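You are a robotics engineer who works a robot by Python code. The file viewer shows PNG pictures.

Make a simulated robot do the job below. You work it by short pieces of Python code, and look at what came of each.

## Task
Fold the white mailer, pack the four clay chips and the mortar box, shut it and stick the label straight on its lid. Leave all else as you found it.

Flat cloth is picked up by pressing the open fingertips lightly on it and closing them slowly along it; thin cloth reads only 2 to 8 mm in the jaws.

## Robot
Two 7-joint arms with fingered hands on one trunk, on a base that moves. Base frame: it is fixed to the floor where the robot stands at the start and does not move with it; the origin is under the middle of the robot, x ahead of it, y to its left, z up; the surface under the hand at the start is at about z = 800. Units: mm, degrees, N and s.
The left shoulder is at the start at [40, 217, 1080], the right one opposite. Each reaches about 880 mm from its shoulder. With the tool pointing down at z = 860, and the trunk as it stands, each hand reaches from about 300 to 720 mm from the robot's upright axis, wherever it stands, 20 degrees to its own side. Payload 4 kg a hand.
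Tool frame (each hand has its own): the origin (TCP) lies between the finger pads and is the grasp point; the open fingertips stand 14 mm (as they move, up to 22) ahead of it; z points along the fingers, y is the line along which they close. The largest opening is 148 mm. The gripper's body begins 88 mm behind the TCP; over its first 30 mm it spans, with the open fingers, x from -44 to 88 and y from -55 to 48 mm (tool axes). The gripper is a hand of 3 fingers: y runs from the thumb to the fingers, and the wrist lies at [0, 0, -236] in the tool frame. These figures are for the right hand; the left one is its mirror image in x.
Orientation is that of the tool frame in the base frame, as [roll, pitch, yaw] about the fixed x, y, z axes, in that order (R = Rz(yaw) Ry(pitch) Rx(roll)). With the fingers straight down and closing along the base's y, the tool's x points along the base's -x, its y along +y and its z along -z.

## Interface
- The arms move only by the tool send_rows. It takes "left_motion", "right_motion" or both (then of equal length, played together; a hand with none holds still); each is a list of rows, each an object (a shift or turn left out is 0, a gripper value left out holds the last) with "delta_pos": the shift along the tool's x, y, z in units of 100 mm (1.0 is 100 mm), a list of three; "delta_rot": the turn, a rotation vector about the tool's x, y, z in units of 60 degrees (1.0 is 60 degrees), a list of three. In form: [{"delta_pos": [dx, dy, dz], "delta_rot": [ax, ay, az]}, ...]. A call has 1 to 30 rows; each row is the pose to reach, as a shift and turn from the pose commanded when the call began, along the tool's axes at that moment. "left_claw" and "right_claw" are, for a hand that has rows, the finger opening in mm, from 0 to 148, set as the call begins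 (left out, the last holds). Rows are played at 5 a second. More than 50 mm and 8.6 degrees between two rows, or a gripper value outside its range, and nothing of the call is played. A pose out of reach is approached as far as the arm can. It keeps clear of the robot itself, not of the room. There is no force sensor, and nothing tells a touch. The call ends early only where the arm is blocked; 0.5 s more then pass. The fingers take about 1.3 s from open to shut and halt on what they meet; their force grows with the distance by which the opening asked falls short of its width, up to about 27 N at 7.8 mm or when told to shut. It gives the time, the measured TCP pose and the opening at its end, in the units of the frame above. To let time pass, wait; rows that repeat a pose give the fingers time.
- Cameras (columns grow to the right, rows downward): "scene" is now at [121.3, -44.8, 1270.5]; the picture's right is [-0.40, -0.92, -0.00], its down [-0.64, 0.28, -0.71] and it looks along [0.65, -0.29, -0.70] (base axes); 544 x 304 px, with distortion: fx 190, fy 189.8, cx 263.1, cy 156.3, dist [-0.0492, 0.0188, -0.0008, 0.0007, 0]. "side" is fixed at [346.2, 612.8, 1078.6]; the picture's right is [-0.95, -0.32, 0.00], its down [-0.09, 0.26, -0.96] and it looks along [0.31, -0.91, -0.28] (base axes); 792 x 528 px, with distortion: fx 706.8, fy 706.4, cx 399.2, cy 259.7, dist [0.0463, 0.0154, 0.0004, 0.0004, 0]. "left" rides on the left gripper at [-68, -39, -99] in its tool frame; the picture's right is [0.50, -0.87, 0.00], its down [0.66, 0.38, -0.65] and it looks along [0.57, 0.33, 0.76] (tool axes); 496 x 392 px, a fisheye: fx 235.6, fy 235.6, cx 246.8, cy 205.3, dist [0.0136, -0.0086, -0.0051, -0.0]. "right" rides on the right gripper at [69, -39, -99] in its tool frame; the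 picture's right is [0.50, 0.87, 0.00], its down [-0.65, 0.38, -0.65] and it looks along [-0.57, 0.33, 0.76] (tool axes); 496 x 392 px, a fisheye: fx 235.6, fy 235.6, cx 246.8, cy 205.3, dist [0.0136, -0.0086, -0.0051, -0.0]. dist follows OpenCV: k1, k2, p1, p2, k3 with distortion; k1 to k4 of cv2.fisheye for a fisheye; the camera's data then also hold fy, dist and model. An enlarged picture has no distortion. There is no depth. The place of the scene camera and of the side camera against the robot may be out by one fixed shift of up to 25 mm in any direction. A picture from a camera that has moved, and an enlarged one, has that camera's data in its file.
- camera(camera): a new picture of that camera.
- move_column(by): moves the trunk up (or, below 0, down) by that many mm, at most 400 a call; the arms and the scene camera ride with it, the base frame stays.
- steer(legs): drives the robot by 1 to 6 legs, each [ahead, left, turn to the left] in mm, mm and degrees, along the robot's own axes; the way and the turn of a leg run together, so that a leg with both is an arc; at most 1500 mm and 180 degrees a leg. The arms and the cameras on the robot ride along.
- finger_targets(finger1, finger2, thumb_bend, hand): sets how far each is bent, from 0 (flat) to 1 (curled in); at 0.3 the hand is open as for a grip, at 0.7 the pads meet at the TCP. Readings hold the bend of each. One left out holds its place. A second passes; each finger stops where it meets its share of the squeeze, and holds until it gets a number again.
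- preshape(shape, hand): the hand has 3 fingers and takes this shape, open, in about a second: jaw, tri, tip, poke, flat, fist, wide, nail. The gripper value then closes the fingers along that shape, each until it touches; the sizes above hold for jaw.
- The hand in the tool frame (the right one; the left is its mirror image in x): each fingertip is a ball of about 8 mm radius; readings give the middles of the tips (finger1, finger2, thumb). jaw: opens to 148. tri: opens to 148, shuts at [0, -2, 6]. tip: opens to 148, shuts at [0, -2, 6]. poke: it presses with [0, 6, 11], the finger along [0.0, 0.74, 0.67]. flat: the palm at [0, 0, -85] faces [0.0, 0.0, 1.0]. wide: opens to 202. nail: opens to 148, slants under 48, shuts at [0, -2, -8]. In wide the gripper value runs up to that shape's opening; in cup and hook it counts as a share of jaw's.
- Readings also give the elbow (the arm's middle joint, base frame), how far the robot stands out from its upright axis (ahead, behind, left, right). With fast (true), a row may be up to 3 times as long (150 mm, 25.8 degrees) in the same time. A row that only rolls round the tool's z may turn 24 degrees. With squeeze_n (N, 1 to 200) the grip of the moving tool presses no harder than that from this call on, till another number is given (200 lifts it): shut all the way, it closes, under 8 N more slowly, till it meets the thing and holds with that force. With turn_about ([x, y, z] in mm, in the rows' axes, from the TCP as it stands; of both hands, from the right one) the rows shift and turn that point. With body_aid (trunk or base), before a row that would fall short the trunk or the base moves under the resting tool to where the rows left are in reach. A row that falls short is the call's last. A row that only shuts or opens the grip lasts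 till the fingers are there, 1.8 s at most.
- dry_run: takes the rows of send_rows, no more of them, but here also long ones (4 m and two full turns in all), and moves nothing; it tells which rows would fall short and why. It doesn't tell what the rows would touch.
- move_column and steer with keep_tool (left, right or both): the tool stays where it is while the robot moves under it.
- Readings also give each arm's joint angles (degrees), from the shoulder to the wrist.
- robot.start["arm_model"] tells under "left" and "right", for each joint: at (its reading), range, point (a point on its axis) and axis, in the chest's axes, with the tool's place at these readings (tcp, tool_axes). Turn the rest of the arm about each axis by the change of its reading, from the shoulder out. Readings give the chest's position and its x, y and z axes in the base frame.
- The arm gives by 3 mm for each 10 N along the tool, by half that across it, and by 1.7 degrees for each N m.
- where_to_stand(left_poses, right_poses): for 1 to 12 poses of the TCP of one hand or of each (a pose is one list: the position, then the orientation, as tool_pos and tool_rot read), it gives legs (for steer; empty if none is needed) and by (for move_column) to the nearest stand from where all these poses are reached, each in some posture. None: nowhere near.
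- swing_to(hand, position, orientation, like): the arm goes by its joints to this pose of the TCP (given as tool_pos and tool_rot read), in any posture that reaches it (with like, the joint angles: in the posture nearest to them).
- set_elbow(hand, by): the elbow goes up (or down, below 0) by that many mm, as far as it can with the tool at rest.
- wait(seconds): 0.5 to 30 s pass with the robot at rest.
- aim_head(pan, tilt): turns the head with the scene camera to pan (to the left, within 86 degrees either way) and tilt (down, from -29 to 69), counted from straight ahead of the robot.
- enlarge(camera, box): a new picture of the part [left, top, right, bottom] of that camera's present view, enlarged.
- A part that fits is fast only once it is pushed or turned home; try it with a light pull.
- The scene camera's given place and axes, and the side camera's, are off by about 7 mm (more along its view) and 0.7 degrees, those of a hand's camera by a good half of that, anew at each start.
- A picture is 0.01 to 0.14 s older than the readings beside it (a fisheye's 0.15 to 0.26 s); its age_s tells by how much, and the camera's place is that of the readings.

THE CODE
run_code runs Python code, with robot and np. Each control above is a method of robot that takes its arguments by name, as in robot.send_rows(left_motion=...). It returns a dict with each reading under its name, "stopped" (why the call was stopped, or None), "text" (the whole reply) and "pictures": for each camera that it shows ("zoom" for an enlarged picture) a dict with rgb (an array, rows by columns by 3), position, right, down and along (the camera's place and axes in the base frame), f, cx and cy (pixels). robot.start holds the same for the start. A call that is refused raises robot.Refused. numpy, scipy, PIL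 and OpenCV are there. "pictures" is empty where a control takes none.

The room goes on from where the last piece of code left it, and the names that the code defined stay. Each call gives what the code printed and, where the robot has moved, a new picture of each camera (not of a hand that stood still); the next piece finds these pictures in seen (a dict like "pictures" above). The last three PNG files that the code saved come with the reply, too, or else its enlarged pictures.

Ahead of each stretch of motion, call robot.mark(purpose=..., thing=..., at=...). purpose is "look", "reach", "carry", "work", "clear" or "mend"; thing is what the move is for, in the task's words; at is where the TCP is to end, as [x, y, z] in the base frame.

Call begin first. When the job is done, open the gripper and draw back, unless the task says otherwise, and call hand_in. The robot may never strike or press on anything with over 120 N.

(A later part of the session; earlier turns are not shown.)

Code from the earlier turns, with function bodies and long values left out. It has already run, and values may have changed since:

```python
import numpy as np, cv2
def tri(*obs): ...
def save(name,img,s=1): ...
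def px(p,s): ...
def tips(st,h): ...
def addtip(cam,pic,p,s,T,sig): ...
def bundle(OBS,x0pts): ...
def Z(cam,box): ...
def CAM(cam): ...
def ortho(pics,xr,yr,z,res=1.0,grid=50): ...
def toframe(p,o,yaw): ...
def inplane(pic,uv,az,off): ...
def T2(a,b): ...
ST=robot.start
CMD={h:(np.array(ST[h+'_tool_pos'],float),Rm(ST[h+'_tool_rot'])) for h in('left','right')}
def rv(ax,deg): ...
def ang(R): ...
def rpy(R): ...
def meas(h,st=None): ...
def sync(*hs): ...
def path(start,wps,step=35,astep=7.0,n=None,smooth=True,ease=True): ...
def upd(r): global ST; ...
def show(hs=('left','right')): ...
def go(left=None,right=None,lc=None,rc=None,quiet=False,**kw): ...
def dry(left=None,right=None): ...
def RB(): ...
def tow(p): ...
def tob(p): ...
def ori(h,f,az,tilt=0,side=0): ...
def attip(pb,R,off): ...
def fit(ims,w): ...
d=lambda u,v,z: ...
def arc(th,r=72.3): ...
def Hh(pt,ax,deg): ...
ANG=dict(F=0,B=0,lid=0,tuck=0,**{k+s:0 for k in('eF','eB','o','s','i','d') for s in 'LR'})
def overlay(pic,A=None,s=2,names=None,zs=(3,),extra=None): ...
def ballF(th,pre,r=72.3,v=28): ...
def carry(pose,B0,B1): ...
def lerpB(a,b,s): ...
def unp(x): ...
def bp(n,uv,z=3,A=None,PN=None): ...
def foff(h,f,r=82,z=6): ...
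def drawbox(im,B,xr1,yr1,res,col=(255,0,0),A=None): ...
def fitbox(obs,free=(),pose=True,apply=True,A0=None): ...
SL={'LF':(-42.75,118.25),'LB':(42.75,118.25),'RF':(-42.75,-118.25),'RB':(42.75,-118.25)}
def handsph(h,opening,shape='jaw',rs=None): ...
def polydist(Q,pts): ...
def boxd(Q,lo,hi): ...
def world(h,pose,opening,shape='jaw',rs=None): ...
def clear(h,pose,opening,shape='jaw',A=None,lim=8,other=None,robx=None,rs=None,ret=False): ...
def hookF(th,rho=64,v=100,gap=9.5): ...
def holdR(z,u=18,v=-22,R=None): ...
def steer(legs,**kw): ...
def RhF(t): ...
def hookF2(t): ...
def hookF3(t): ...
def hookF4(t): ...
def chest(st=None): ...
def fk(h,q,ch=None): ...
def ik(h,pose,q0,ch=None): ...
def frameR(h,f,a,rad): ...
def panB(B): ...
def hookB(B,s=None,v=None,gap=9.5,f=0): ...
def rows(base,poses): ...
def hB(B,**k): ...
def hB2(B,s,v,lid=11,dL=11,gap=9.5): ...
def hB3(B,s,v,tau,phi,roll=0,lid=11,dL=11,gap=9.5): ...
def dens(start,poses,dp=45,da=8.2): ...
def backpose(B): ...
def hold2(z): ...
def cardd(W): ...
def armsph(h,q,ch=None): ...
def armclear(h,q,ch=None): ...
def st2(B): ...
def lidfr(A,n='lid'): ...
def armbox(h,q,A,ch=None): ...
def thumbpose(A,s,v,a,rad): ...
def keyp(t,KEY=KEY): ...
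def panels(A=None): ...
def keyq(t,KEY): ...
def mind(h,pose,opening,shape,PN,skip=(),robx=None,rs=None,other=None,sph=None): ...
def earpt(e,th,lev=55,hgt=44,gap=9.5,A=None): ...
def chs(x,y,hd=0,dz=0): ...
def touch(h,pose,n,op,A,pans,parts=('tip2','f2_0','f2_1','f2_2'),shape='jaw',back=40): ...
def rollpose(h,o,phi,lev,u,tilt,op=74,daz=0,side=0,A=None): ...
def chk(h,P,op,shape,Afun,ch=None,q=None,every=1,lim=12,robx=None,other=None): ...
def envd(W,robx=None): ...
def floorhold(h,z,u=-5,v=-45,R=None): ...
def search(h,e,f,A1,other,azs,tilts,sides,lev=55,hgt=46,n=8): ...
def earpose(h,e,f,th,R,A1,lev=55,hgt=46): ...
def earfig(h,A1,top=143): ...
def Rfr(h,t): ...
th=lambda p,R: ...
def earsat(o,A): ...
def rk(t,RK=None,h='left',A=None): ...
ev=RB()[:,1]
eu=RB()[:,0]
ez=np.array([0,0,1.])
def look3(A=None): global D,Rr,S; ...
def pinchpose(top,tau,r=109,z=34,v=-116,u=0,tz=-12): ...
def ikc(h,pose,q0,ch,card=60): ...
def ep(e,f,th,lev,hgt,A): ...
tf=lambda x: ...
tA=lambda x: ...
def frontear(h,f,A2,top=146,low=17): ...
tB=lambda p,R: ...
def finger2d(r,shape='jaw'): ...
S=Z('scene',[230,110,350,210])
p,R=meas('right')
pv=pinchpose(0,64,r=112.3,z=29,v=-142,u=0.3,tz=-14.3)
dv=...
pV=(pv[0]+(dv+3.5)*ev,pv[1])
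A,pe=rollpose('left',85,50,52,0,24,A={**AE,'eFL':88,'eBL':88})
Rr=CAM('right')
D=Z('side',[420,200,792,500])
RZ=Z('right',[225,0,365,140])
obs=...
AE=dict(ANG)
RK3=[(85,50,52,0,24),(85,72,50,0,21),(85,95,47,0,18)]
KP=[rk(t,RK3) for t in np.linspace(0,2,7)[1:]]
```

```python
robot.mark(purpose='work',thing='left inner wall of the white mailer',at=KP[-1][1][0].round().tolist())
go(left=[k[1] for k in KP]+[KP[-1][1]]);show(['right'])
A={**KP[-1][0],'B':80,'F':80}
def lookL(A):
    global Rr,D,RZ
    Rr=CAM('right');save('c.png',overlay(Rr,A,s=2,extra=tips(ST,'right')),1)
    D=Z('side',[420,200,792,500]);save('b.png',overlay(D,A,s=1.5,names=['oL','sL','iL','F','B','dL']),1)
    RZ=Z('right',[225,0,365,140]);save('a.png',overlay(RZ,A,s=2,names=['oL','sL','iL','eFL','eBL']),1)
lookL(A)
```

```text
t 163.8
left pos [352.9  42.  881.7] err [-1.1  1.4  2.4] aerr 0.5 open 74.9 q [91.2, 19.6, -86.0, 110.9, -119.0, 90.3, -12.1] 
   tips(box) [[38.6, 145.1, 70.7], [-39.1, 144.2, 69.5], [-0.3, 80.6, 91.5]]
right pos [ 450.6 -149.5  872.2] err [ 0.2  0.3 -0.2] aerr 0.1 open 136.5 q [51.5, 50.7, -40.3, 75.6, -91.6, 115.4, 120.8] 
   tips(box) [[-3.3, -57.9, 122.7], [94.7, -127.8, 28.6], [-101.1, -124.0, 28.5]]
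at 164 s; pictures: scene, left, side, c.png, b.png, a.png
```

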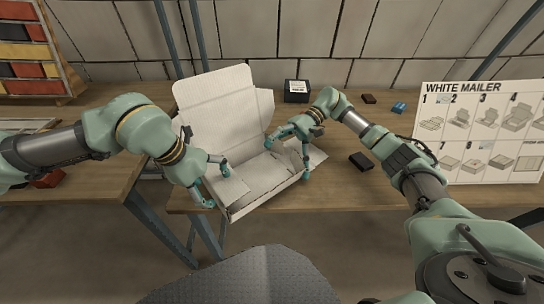

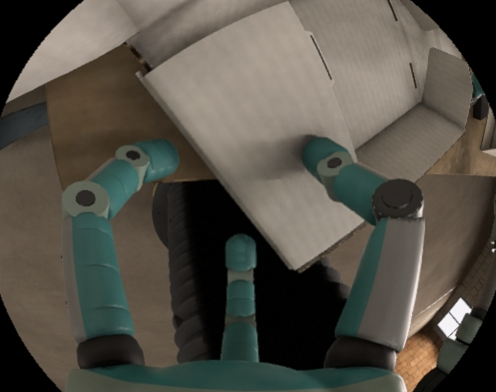

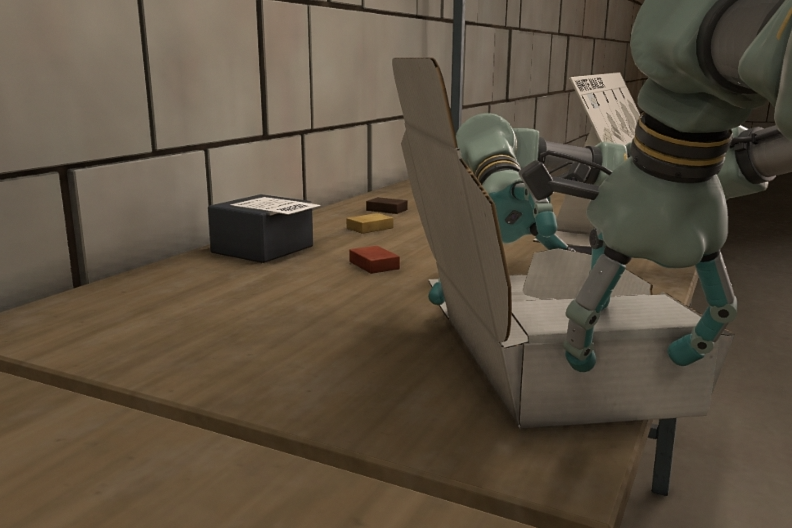

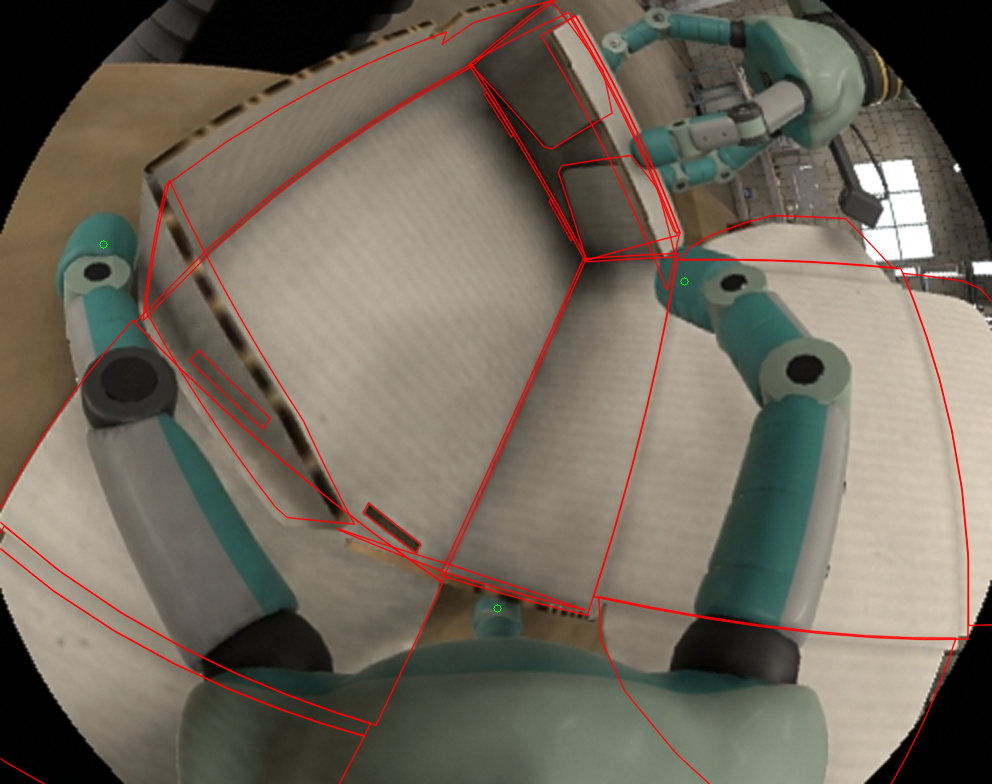

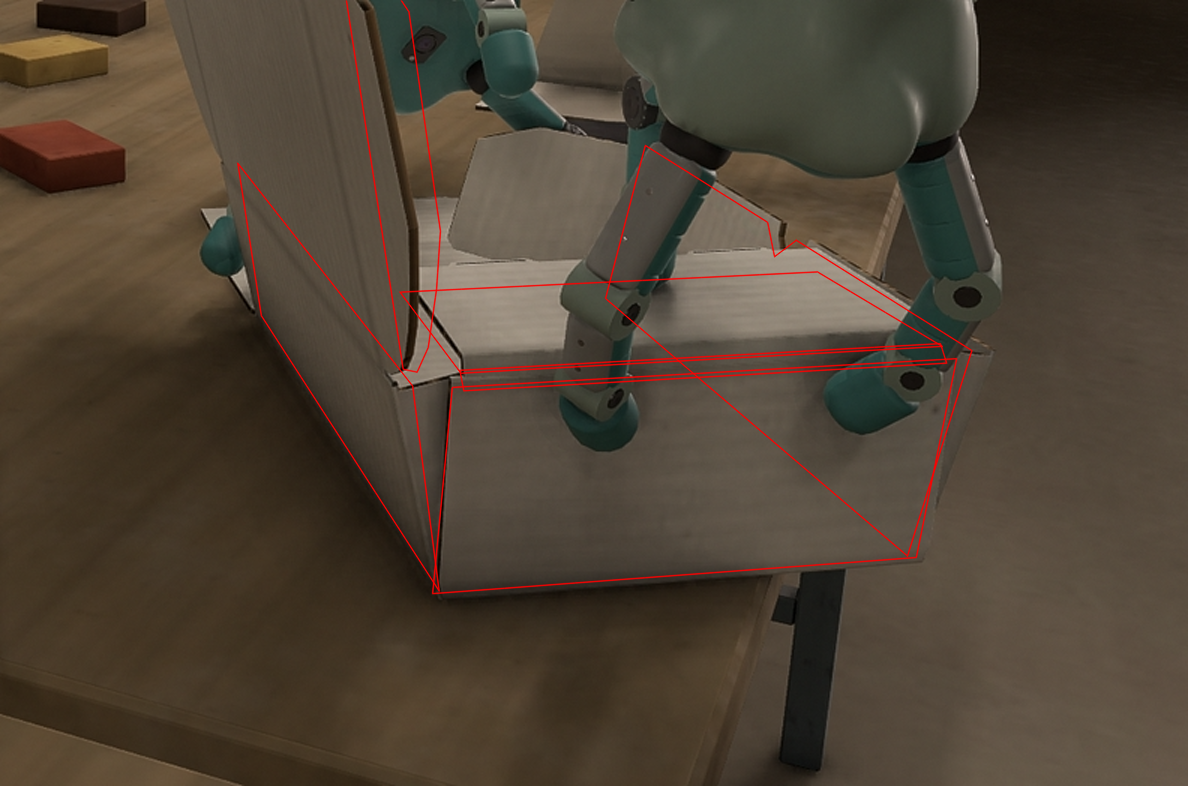

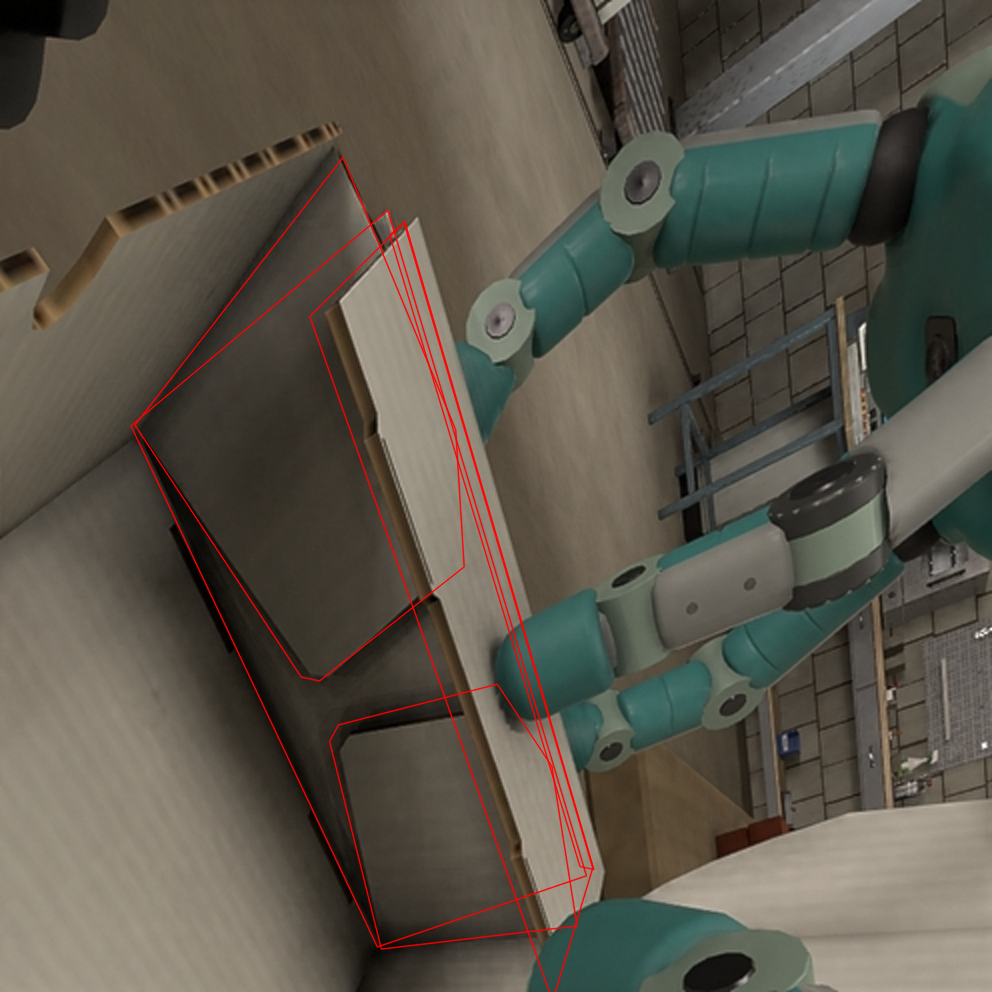

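```python
def thumbat(h,v,z,tilt,op,u=0):
    g=1 if h=='left' else -1;R=ori(h,2,-90*g,-tilt);return attip([u,v*g,z],R,foff(h,2,op/2+8))
P=path(CMD['left'],[thumbat('left',77,72,14,74),thumbat('left',77,53,9,74)],n=5)
print([np.round(tob(p+R@foff('left',0,45))).tolist() for p,R in P])
robot.mark(purpose='work',thing='left inner wall of the white mailer',at=P[-1][0].round().tolist())
go(left=P+[P[-1]]);show(['right'])
A={**A,'oL':86,'sL':55,'iL':75,'B':78,'F':78}
lookL(A)
```

```text
[[39.0, 143.0, 63.0], [39.0, 142.0, 58.0], [39.0, 143.0, 51.0], [39.0, 143.0, 46.0], [39.0, 144.0, 42.0]]
t 165.9
left pos [353.9  39.7 874.8] err [-1.   1.  23.7] aerr 4.8 open 73.9 q [92.8, 16.1, -88.8, 106.9, -118.4, 93.0, -14.1] 
   tips(box) [[38.6, 143.3, 65.6], [-39.1, 142.9, 64.0], [-0.0, 79.8, 80.9]]
right pos [ 449.3 -148.2  874.5] err [-1.1  1.6  2.1] aerr 0.5 open 136.4 q [51.7, 50.4, -40.5, 74.8, -91.9, 115.5, 120.4] 
   tips(box) [[-3.8, -55.9, 124.9], [92.8, -125.7, 31.5], [-101.7, -121.7, 30.5]]
at 166 s; pictures: scene, left, side, c.png, b.png, a.png
```

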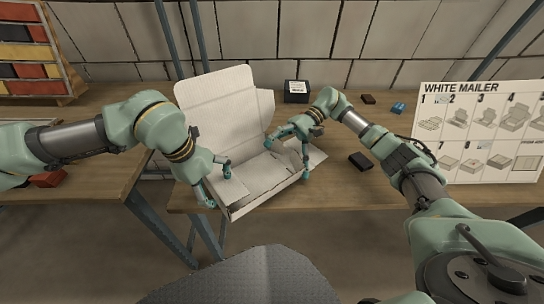

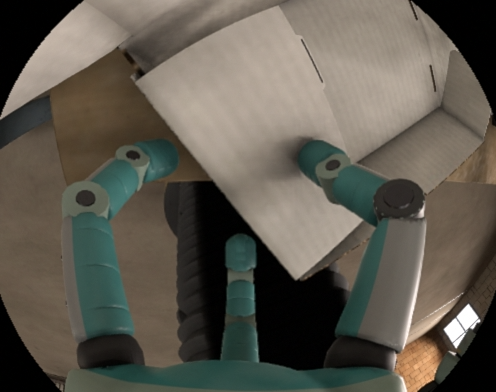

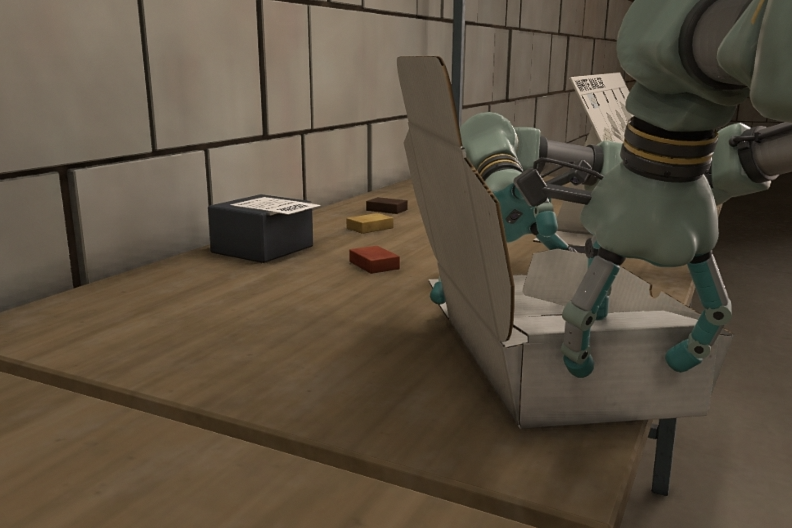

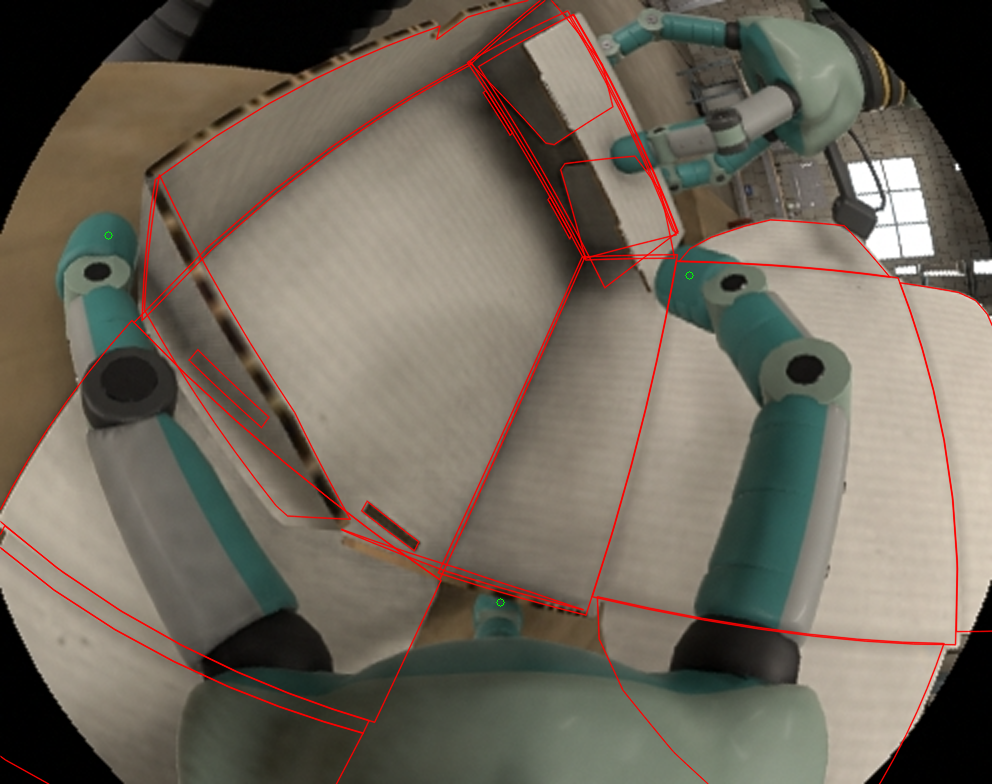

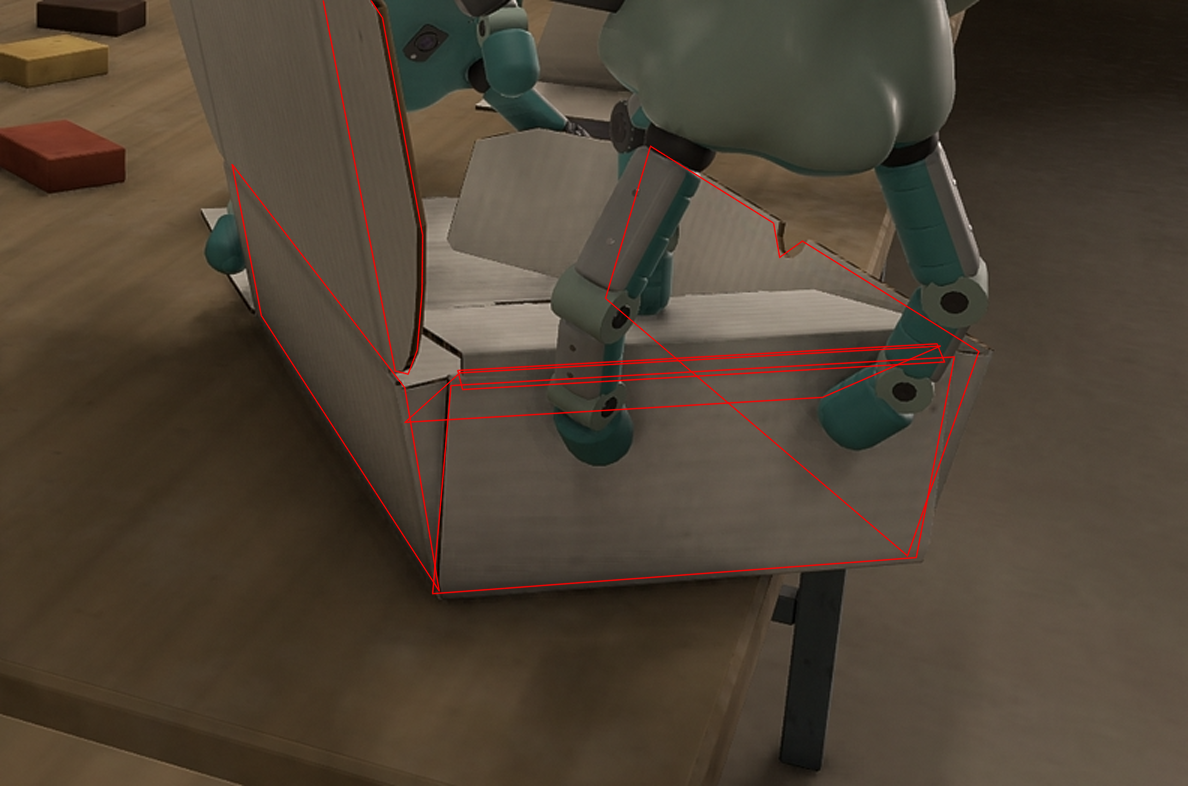

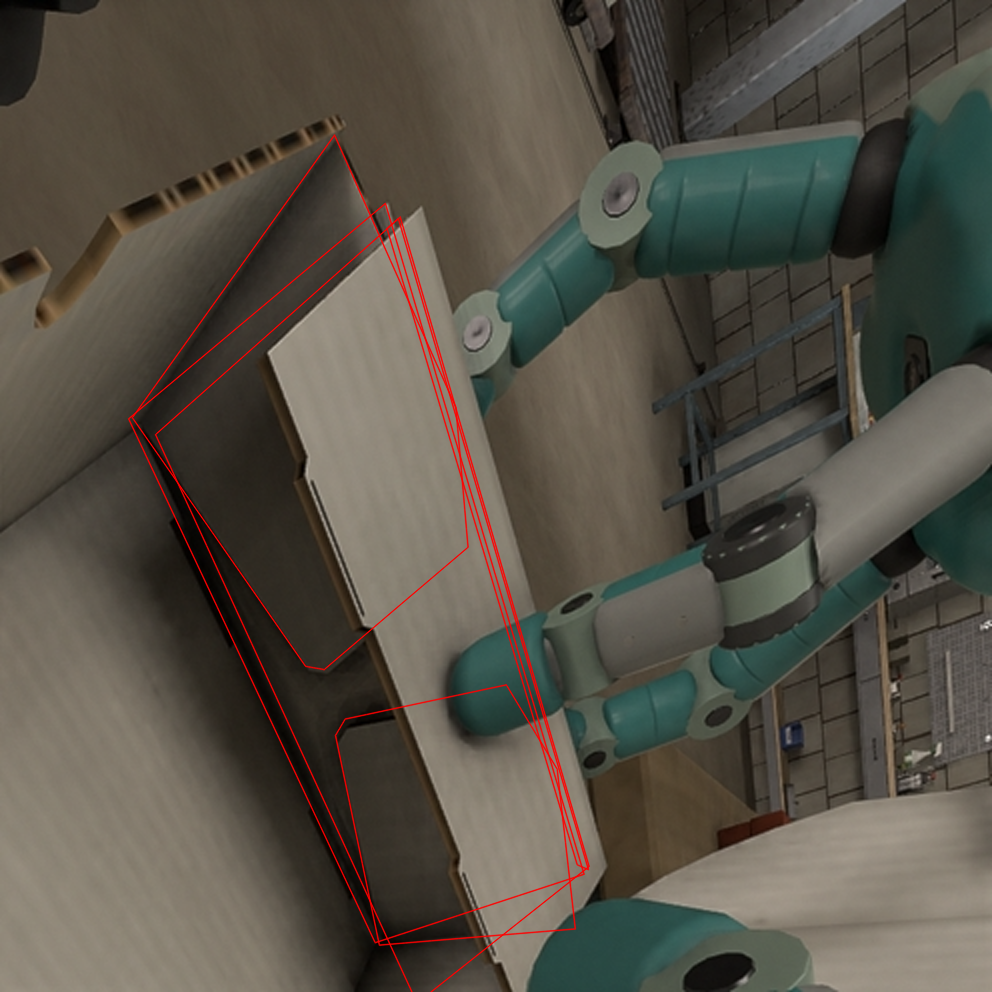

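```python
D2=Z('side',[490,315,570,375]);save('a.png',D2['rgb'],1.5)
L2=Z('left',[95,25,185,115]);save('b.png',L2['rgb'],2)
L3=Z('left',[265,225,355,305]);save('c.png',L3['rgb'],2)
robot.mark(purpose='mend',thing='left inner wall of the white mailer',at=thumbat('left',79,76,13,74)[0].round().tolist())
go(left=path(CMD['left'],[thumbat('left',79,77,13,74)],n=2))
```

```text
t 166.9
left pos [354.8  39.9 877.4] err [ 0.7 -0.4  5.5] aerr 1.1 open 71.3 q [93.1, 16.8, -88.2, 108.0, -118.0, 93.0, -13.6] 
   tips(box) [[39.4, 143.0, 67.8], [-38.3, 142.6, 66.7], [0.5, 78.5, 81.0]]
at 167 s; pictures: scene, side, a.png, b.png, c.png
```

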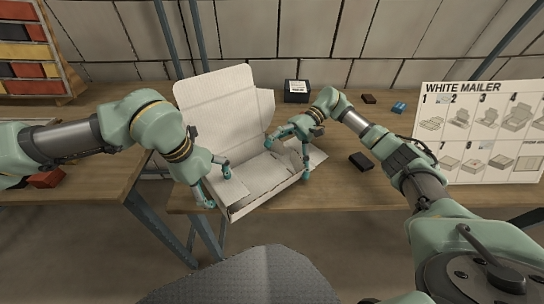

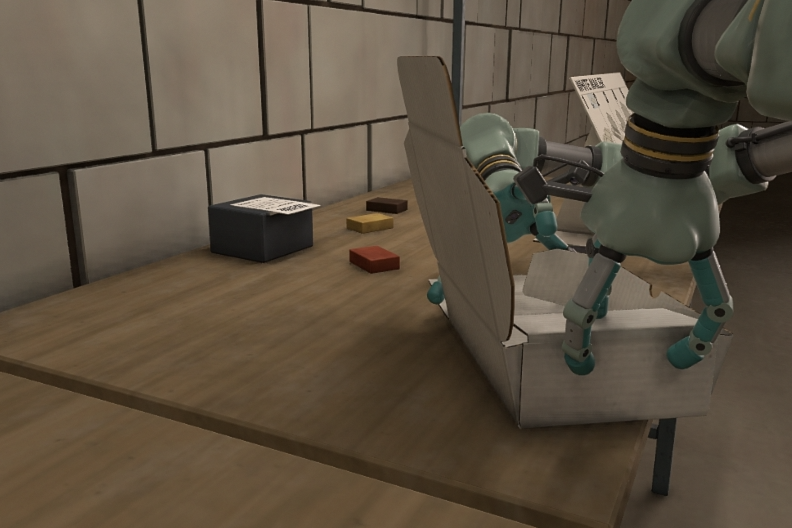

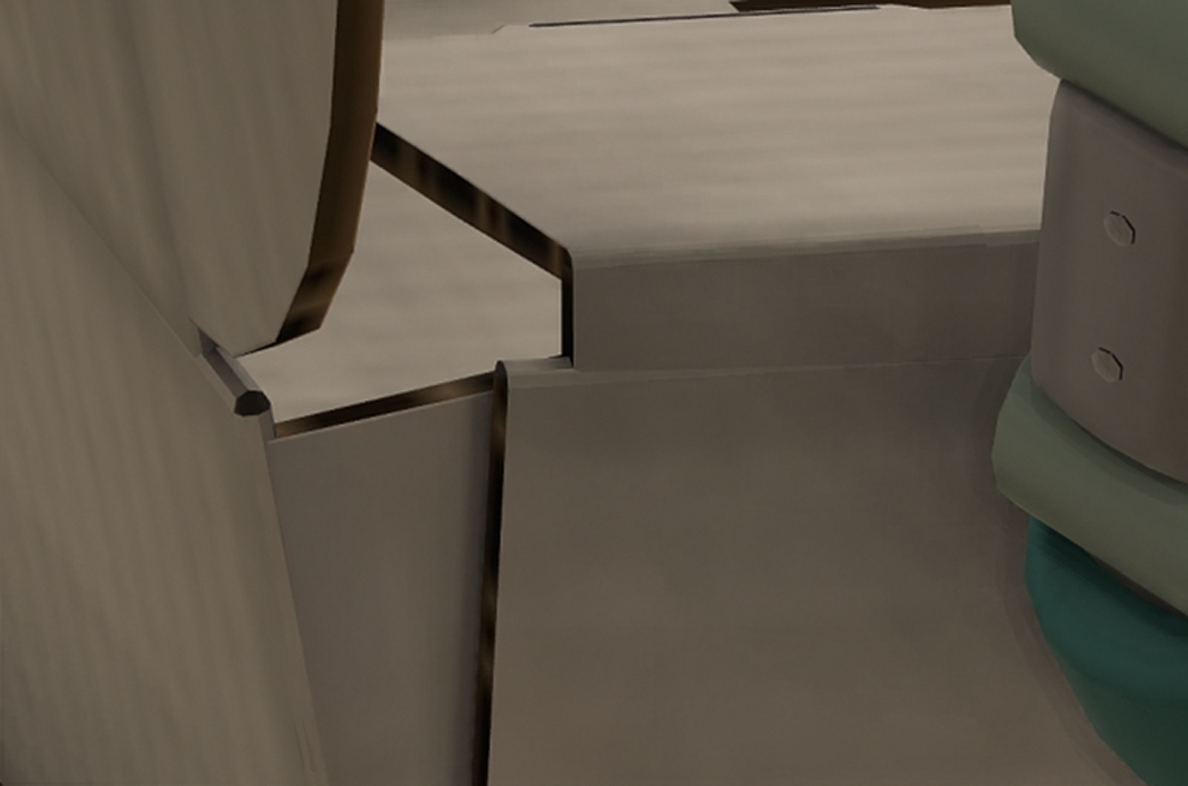

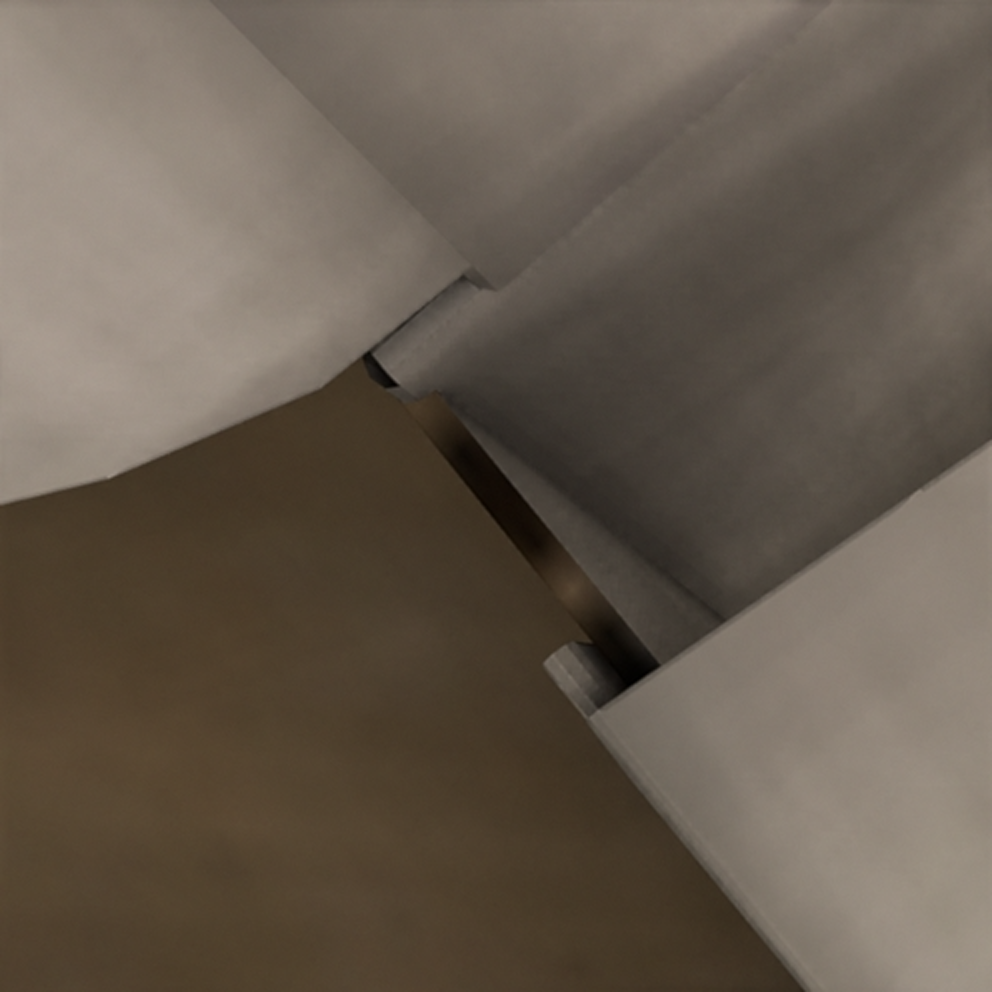

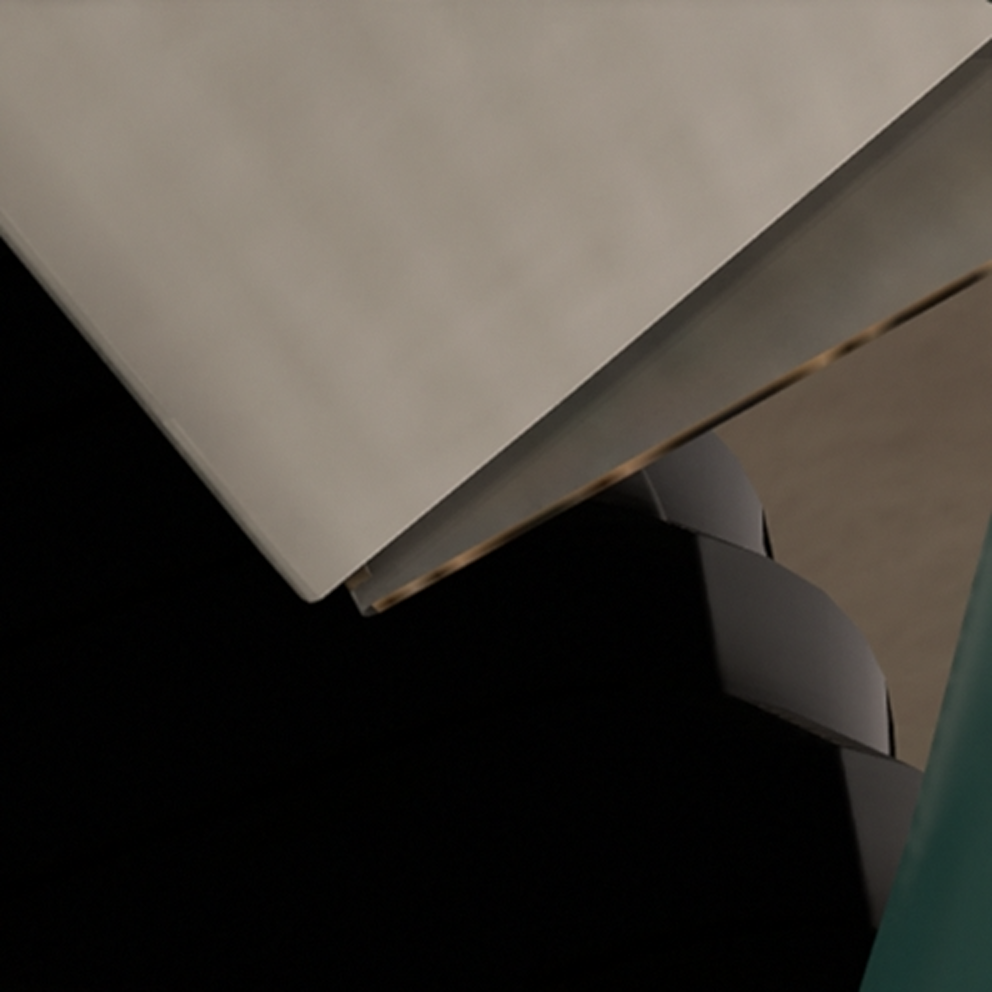

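```python
go(left=path(CMD['left'],[thumbat('left',79,86,15,74)],n=2))
robot.mark(purpose='work',thing='front and back walls of the white mailer',at=(CMD['right'][0]-6*ev).round().tolist())
go(right=[(CMD['right'][0]+1.5*eu,CMD['right'][1])],squeeze_n=8,quiet=True)
r=upd(robot.finger_targets(finger2=0.12,thumb_bend=0.12,hand='right'));print(ST['right_fingertips'],ST['right_bend']);show(['right'])
go(right=path(CMD['right'],[(CMD['right'][0]-5*ev,CMD['right'][1])],n=5,ease=False));print(ST['right_fingertips'],ST['right_bend']);show(['left'])
A={**A,'oL':88,'sL':15,'iL':80,'B':82,'F':82}
lookL(A)
```

```text
t 167.9
left pos [353.5  41.7 880.5] err [-0.7  1.5  1.2] aerr 0.2 open 72.5 q [92.9, 17.6, -87.6, 108.8, -117.8, 92.6, -13.2] 
   tips(box) [[38.9, 145.2, 70.5], [-38.8, 144.4, 69.7], [0.3, 81.6, 86.2]]
[[50.8, 28.4, 6.0], [-89.8, 51.3, -6.2], [0.6, -101.4, -5.0]] [0.43, 0.11, 0.11]
right pos [ 452.4 -147.8  873.7] err [0.7 1.4 1.3] aerr 0.1 open 124.6 q [51.5, 50.7, -40.2, 75.8, -91.6, 115.2, 121.1] 
   tips(box) [[-0.9, -57.1, 124.1], [88.2, -118.3, 30.5], [-89.2, -112.9, 31.5]]
t 172.3
right pos [ 452.7 -151.8  872.6] err [-1.2  1.8  0.2] aerr 0.1 open 124.0 q [51.9, 51.0, -40.7, 74.8, -91.6, 116.2, 119.7] 
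   tips(box) [[-2.5, -60.9, 123.1], [86.6, -121.2, 30.1], [-89.5, -116.8, 31.1]]
[[50.8, 28.4, 6.0], [-89.0, 51.7, -6.1], [0.5, -100.0, -5.4]] [0.43, 0.12, 0.13]
left pos [353.4  41.5 880.4] err [-0.8  1.3  1.1] aerr 0.2 open 73.8 q [92.9, 17.6, -87.6, 108.8, -117.8, 92.7, -13.2] 
   tips(box) [[38.6, 144.6, 68.9], [-38.9, 144.3, 69.6], [-0.2, 80.2, 86.8]]
at 172 s; pictures: scene, right, left, side, c.png, b.png, a.png
```

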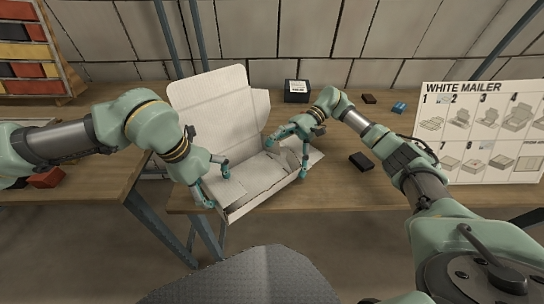

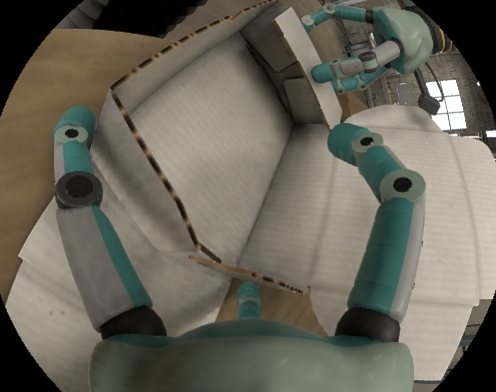

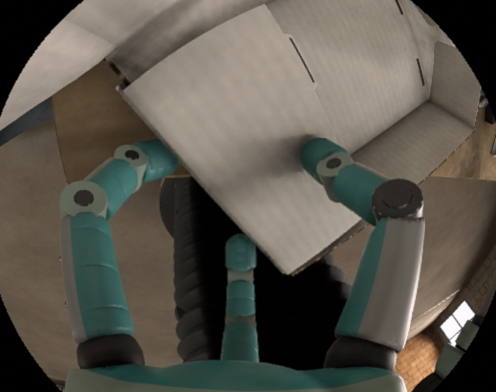

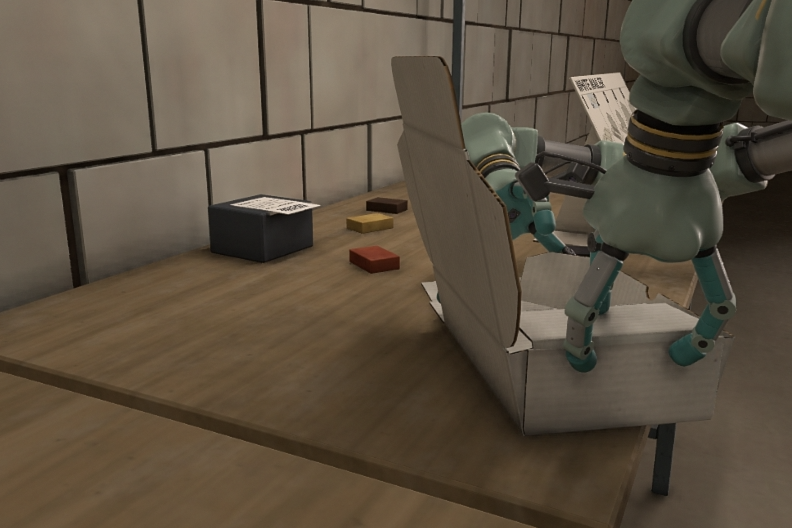

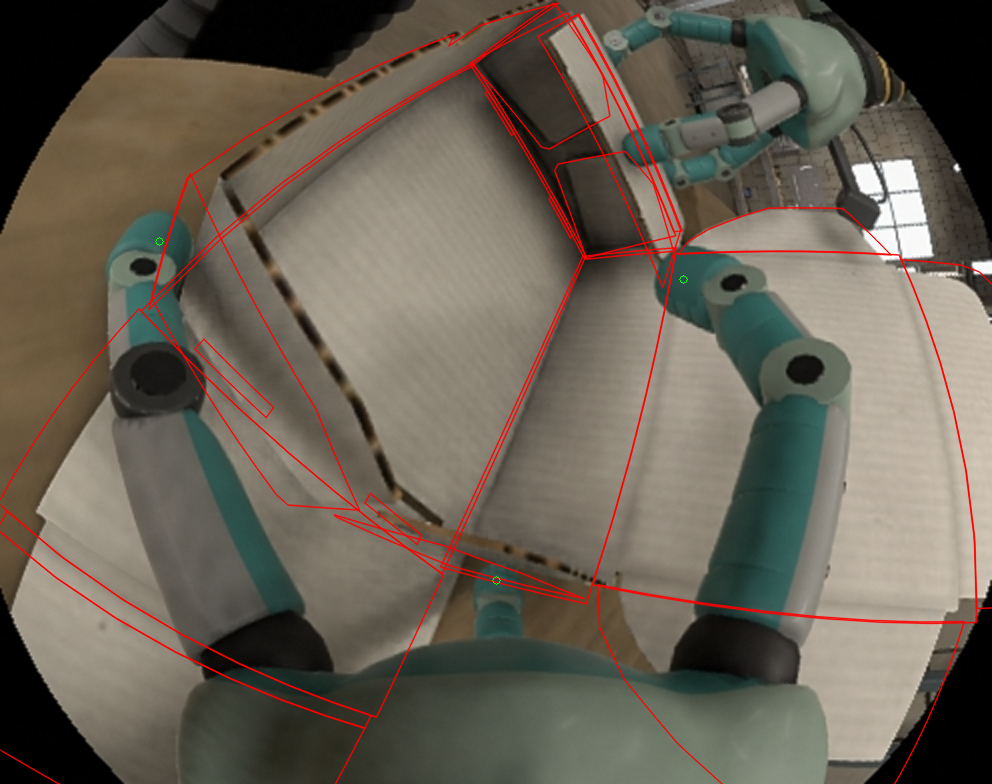

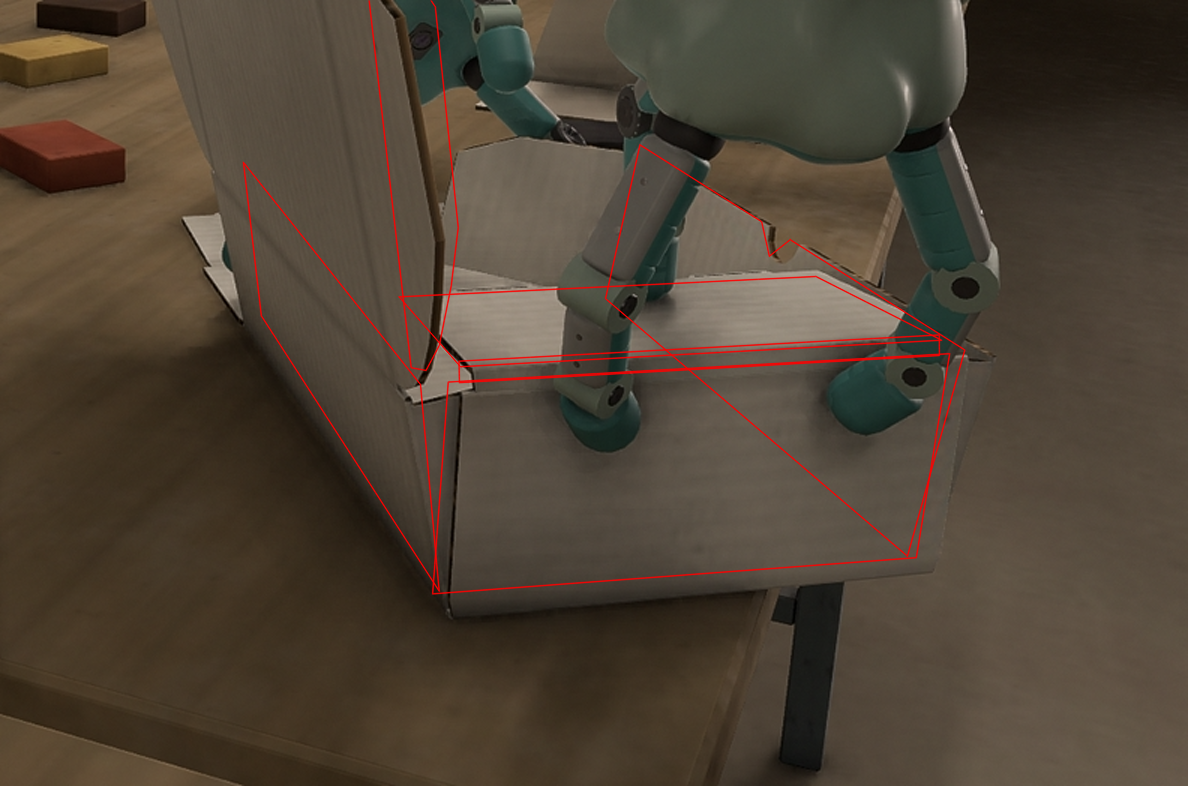

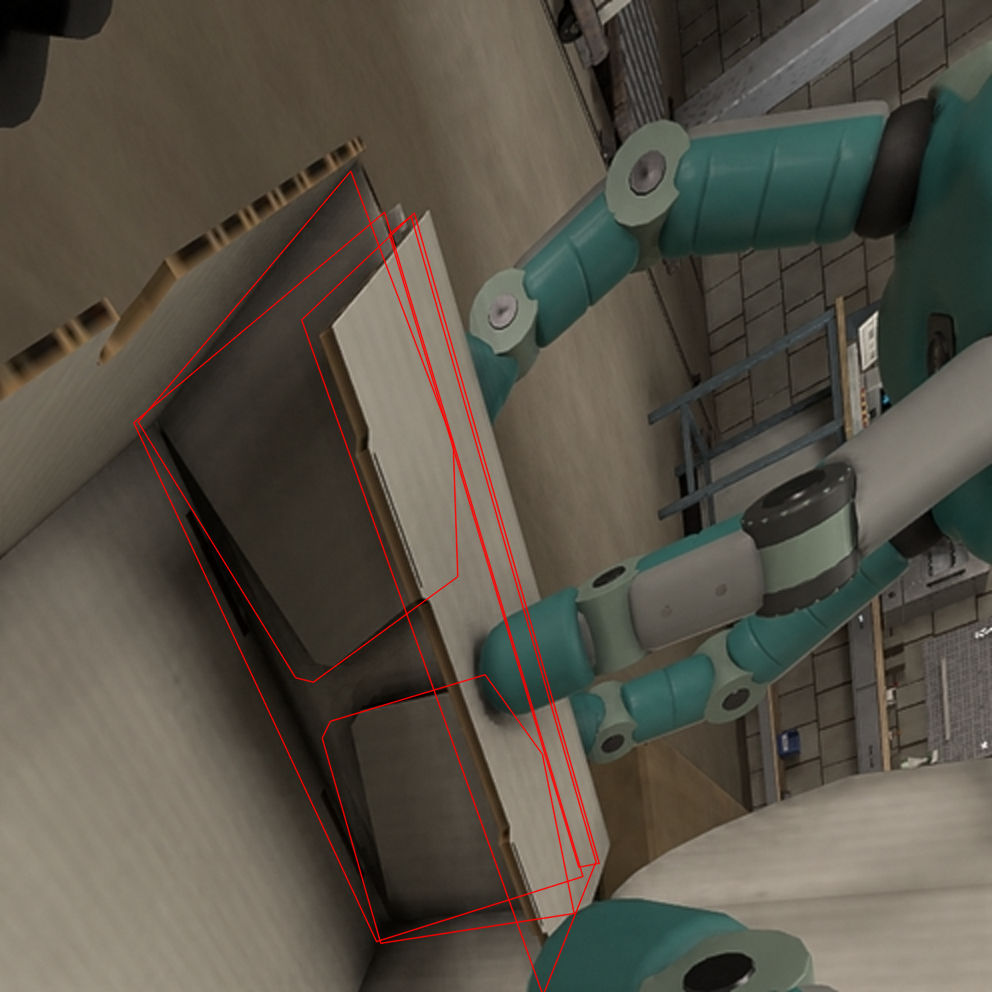

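```python
S=Z('scene',[170,90,350,260]);L=CAM('left')
obs=[(RZ,2,(218,573),'base',SL['LF'],3),(RZ,2,(358,141),'F',(-153.3,122),1.5),(RZ,2,(400,206),'oL',(-82,197),3),(RZ,2,(333,330),'iL',(-75.5,274.3),0),
(Rr,2,(222,177),'F',(-153.3,-122),1.5),(Rr,2,(610,584),'B',(152,-122),1.5),(Rr,2,(38,510),'oR',(-82,-197),3),(D,1.5,(452,617),'base',(81,124.6),0),(D,1.5,(461,394),'oL',(82,197),0),(D,1.5,(408,400),'B',(152,122),1.5),(D,1.5,(183,217),'iR',(75.5,-274.3),3),(D,1.5,(204,268),'oR',(82,-197),3),(D,1.5,(996,357),'F',(-153.3,122),0),(D,1.5,(817,271),'iL',(-75.5,274.3),0)]
fitbox(obs,free=['B','F','oL','iL'],A0={**A,'B':77,'F':77,'sL':10,'iL':85,'eFL':88,'eBL':88})
save('a.png',overlay(S,s=2.5,extra=tips(ST,'right')),1);save('b.png',overlay(L,s=2),1);save('c.png',overlay(Rr,s=2),1);show()
print(clear('left',meas('left'),74,'jaw',lim=6));print(clear('right',meas('right'),0,'jaw',lim=8,rs=[58,102.7,100]))
```

```text
fit [411.1 -58.6] yaw 29.71 {'B': np.float64(77.2), 'F': np.float64(79.3), 'oL': np.float64(90.2), 'iL': np.float64(82.6)} res mm [0.7 0.7 3.7 3.  0.5 1.9 1.1 1.4 1.4 2.1 1.7 0.8 1.1 0.4]
left pos [353.4  41.5 880.4] err [-0.8  1.3  1.1] aerr 0.2 open 73.8 q [92.9, 17.6, -87.6, 108.8, -117.8, 92.7, -13.2] 
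   tips(box) [[38.7, 133.3, 68.9], [-38.7, 135.7, 69.6], [-2.2, 70.2, 86.8]]
right pos [ 452.7 -151.8  872.6] err [-1.2  1.8  0.2] aerr 0.1 open 124.0 q [51.9, 51.0, -40.7, 74.8, -91.6, 116.2, 119.7] 
   tips(box) [[-9.3, -70.6, 123.1], [77.7, -134.0, 30.1], [-98.2, -123.5, 31.1]]
eFL:tip1=3.8 eBL:tip0=1.2 eBL:f0_2=3.4 oL:tip0=0.1 oL:f0_2=2.4 sL:tip0=1.2 sL:f0_2=2.4 iL:tip2=-0.5 iL:f0_2=4.4
F:f2_2=-1.5 F:tip2=1.4 B:tip1=5.6 eFR:f2_2=-1.1 eFR:tip2=1.4 eBR:tip1=0.1 eBR:f1_2=2.9
at 172 s; pictures: a.png, b.png, c.png
```

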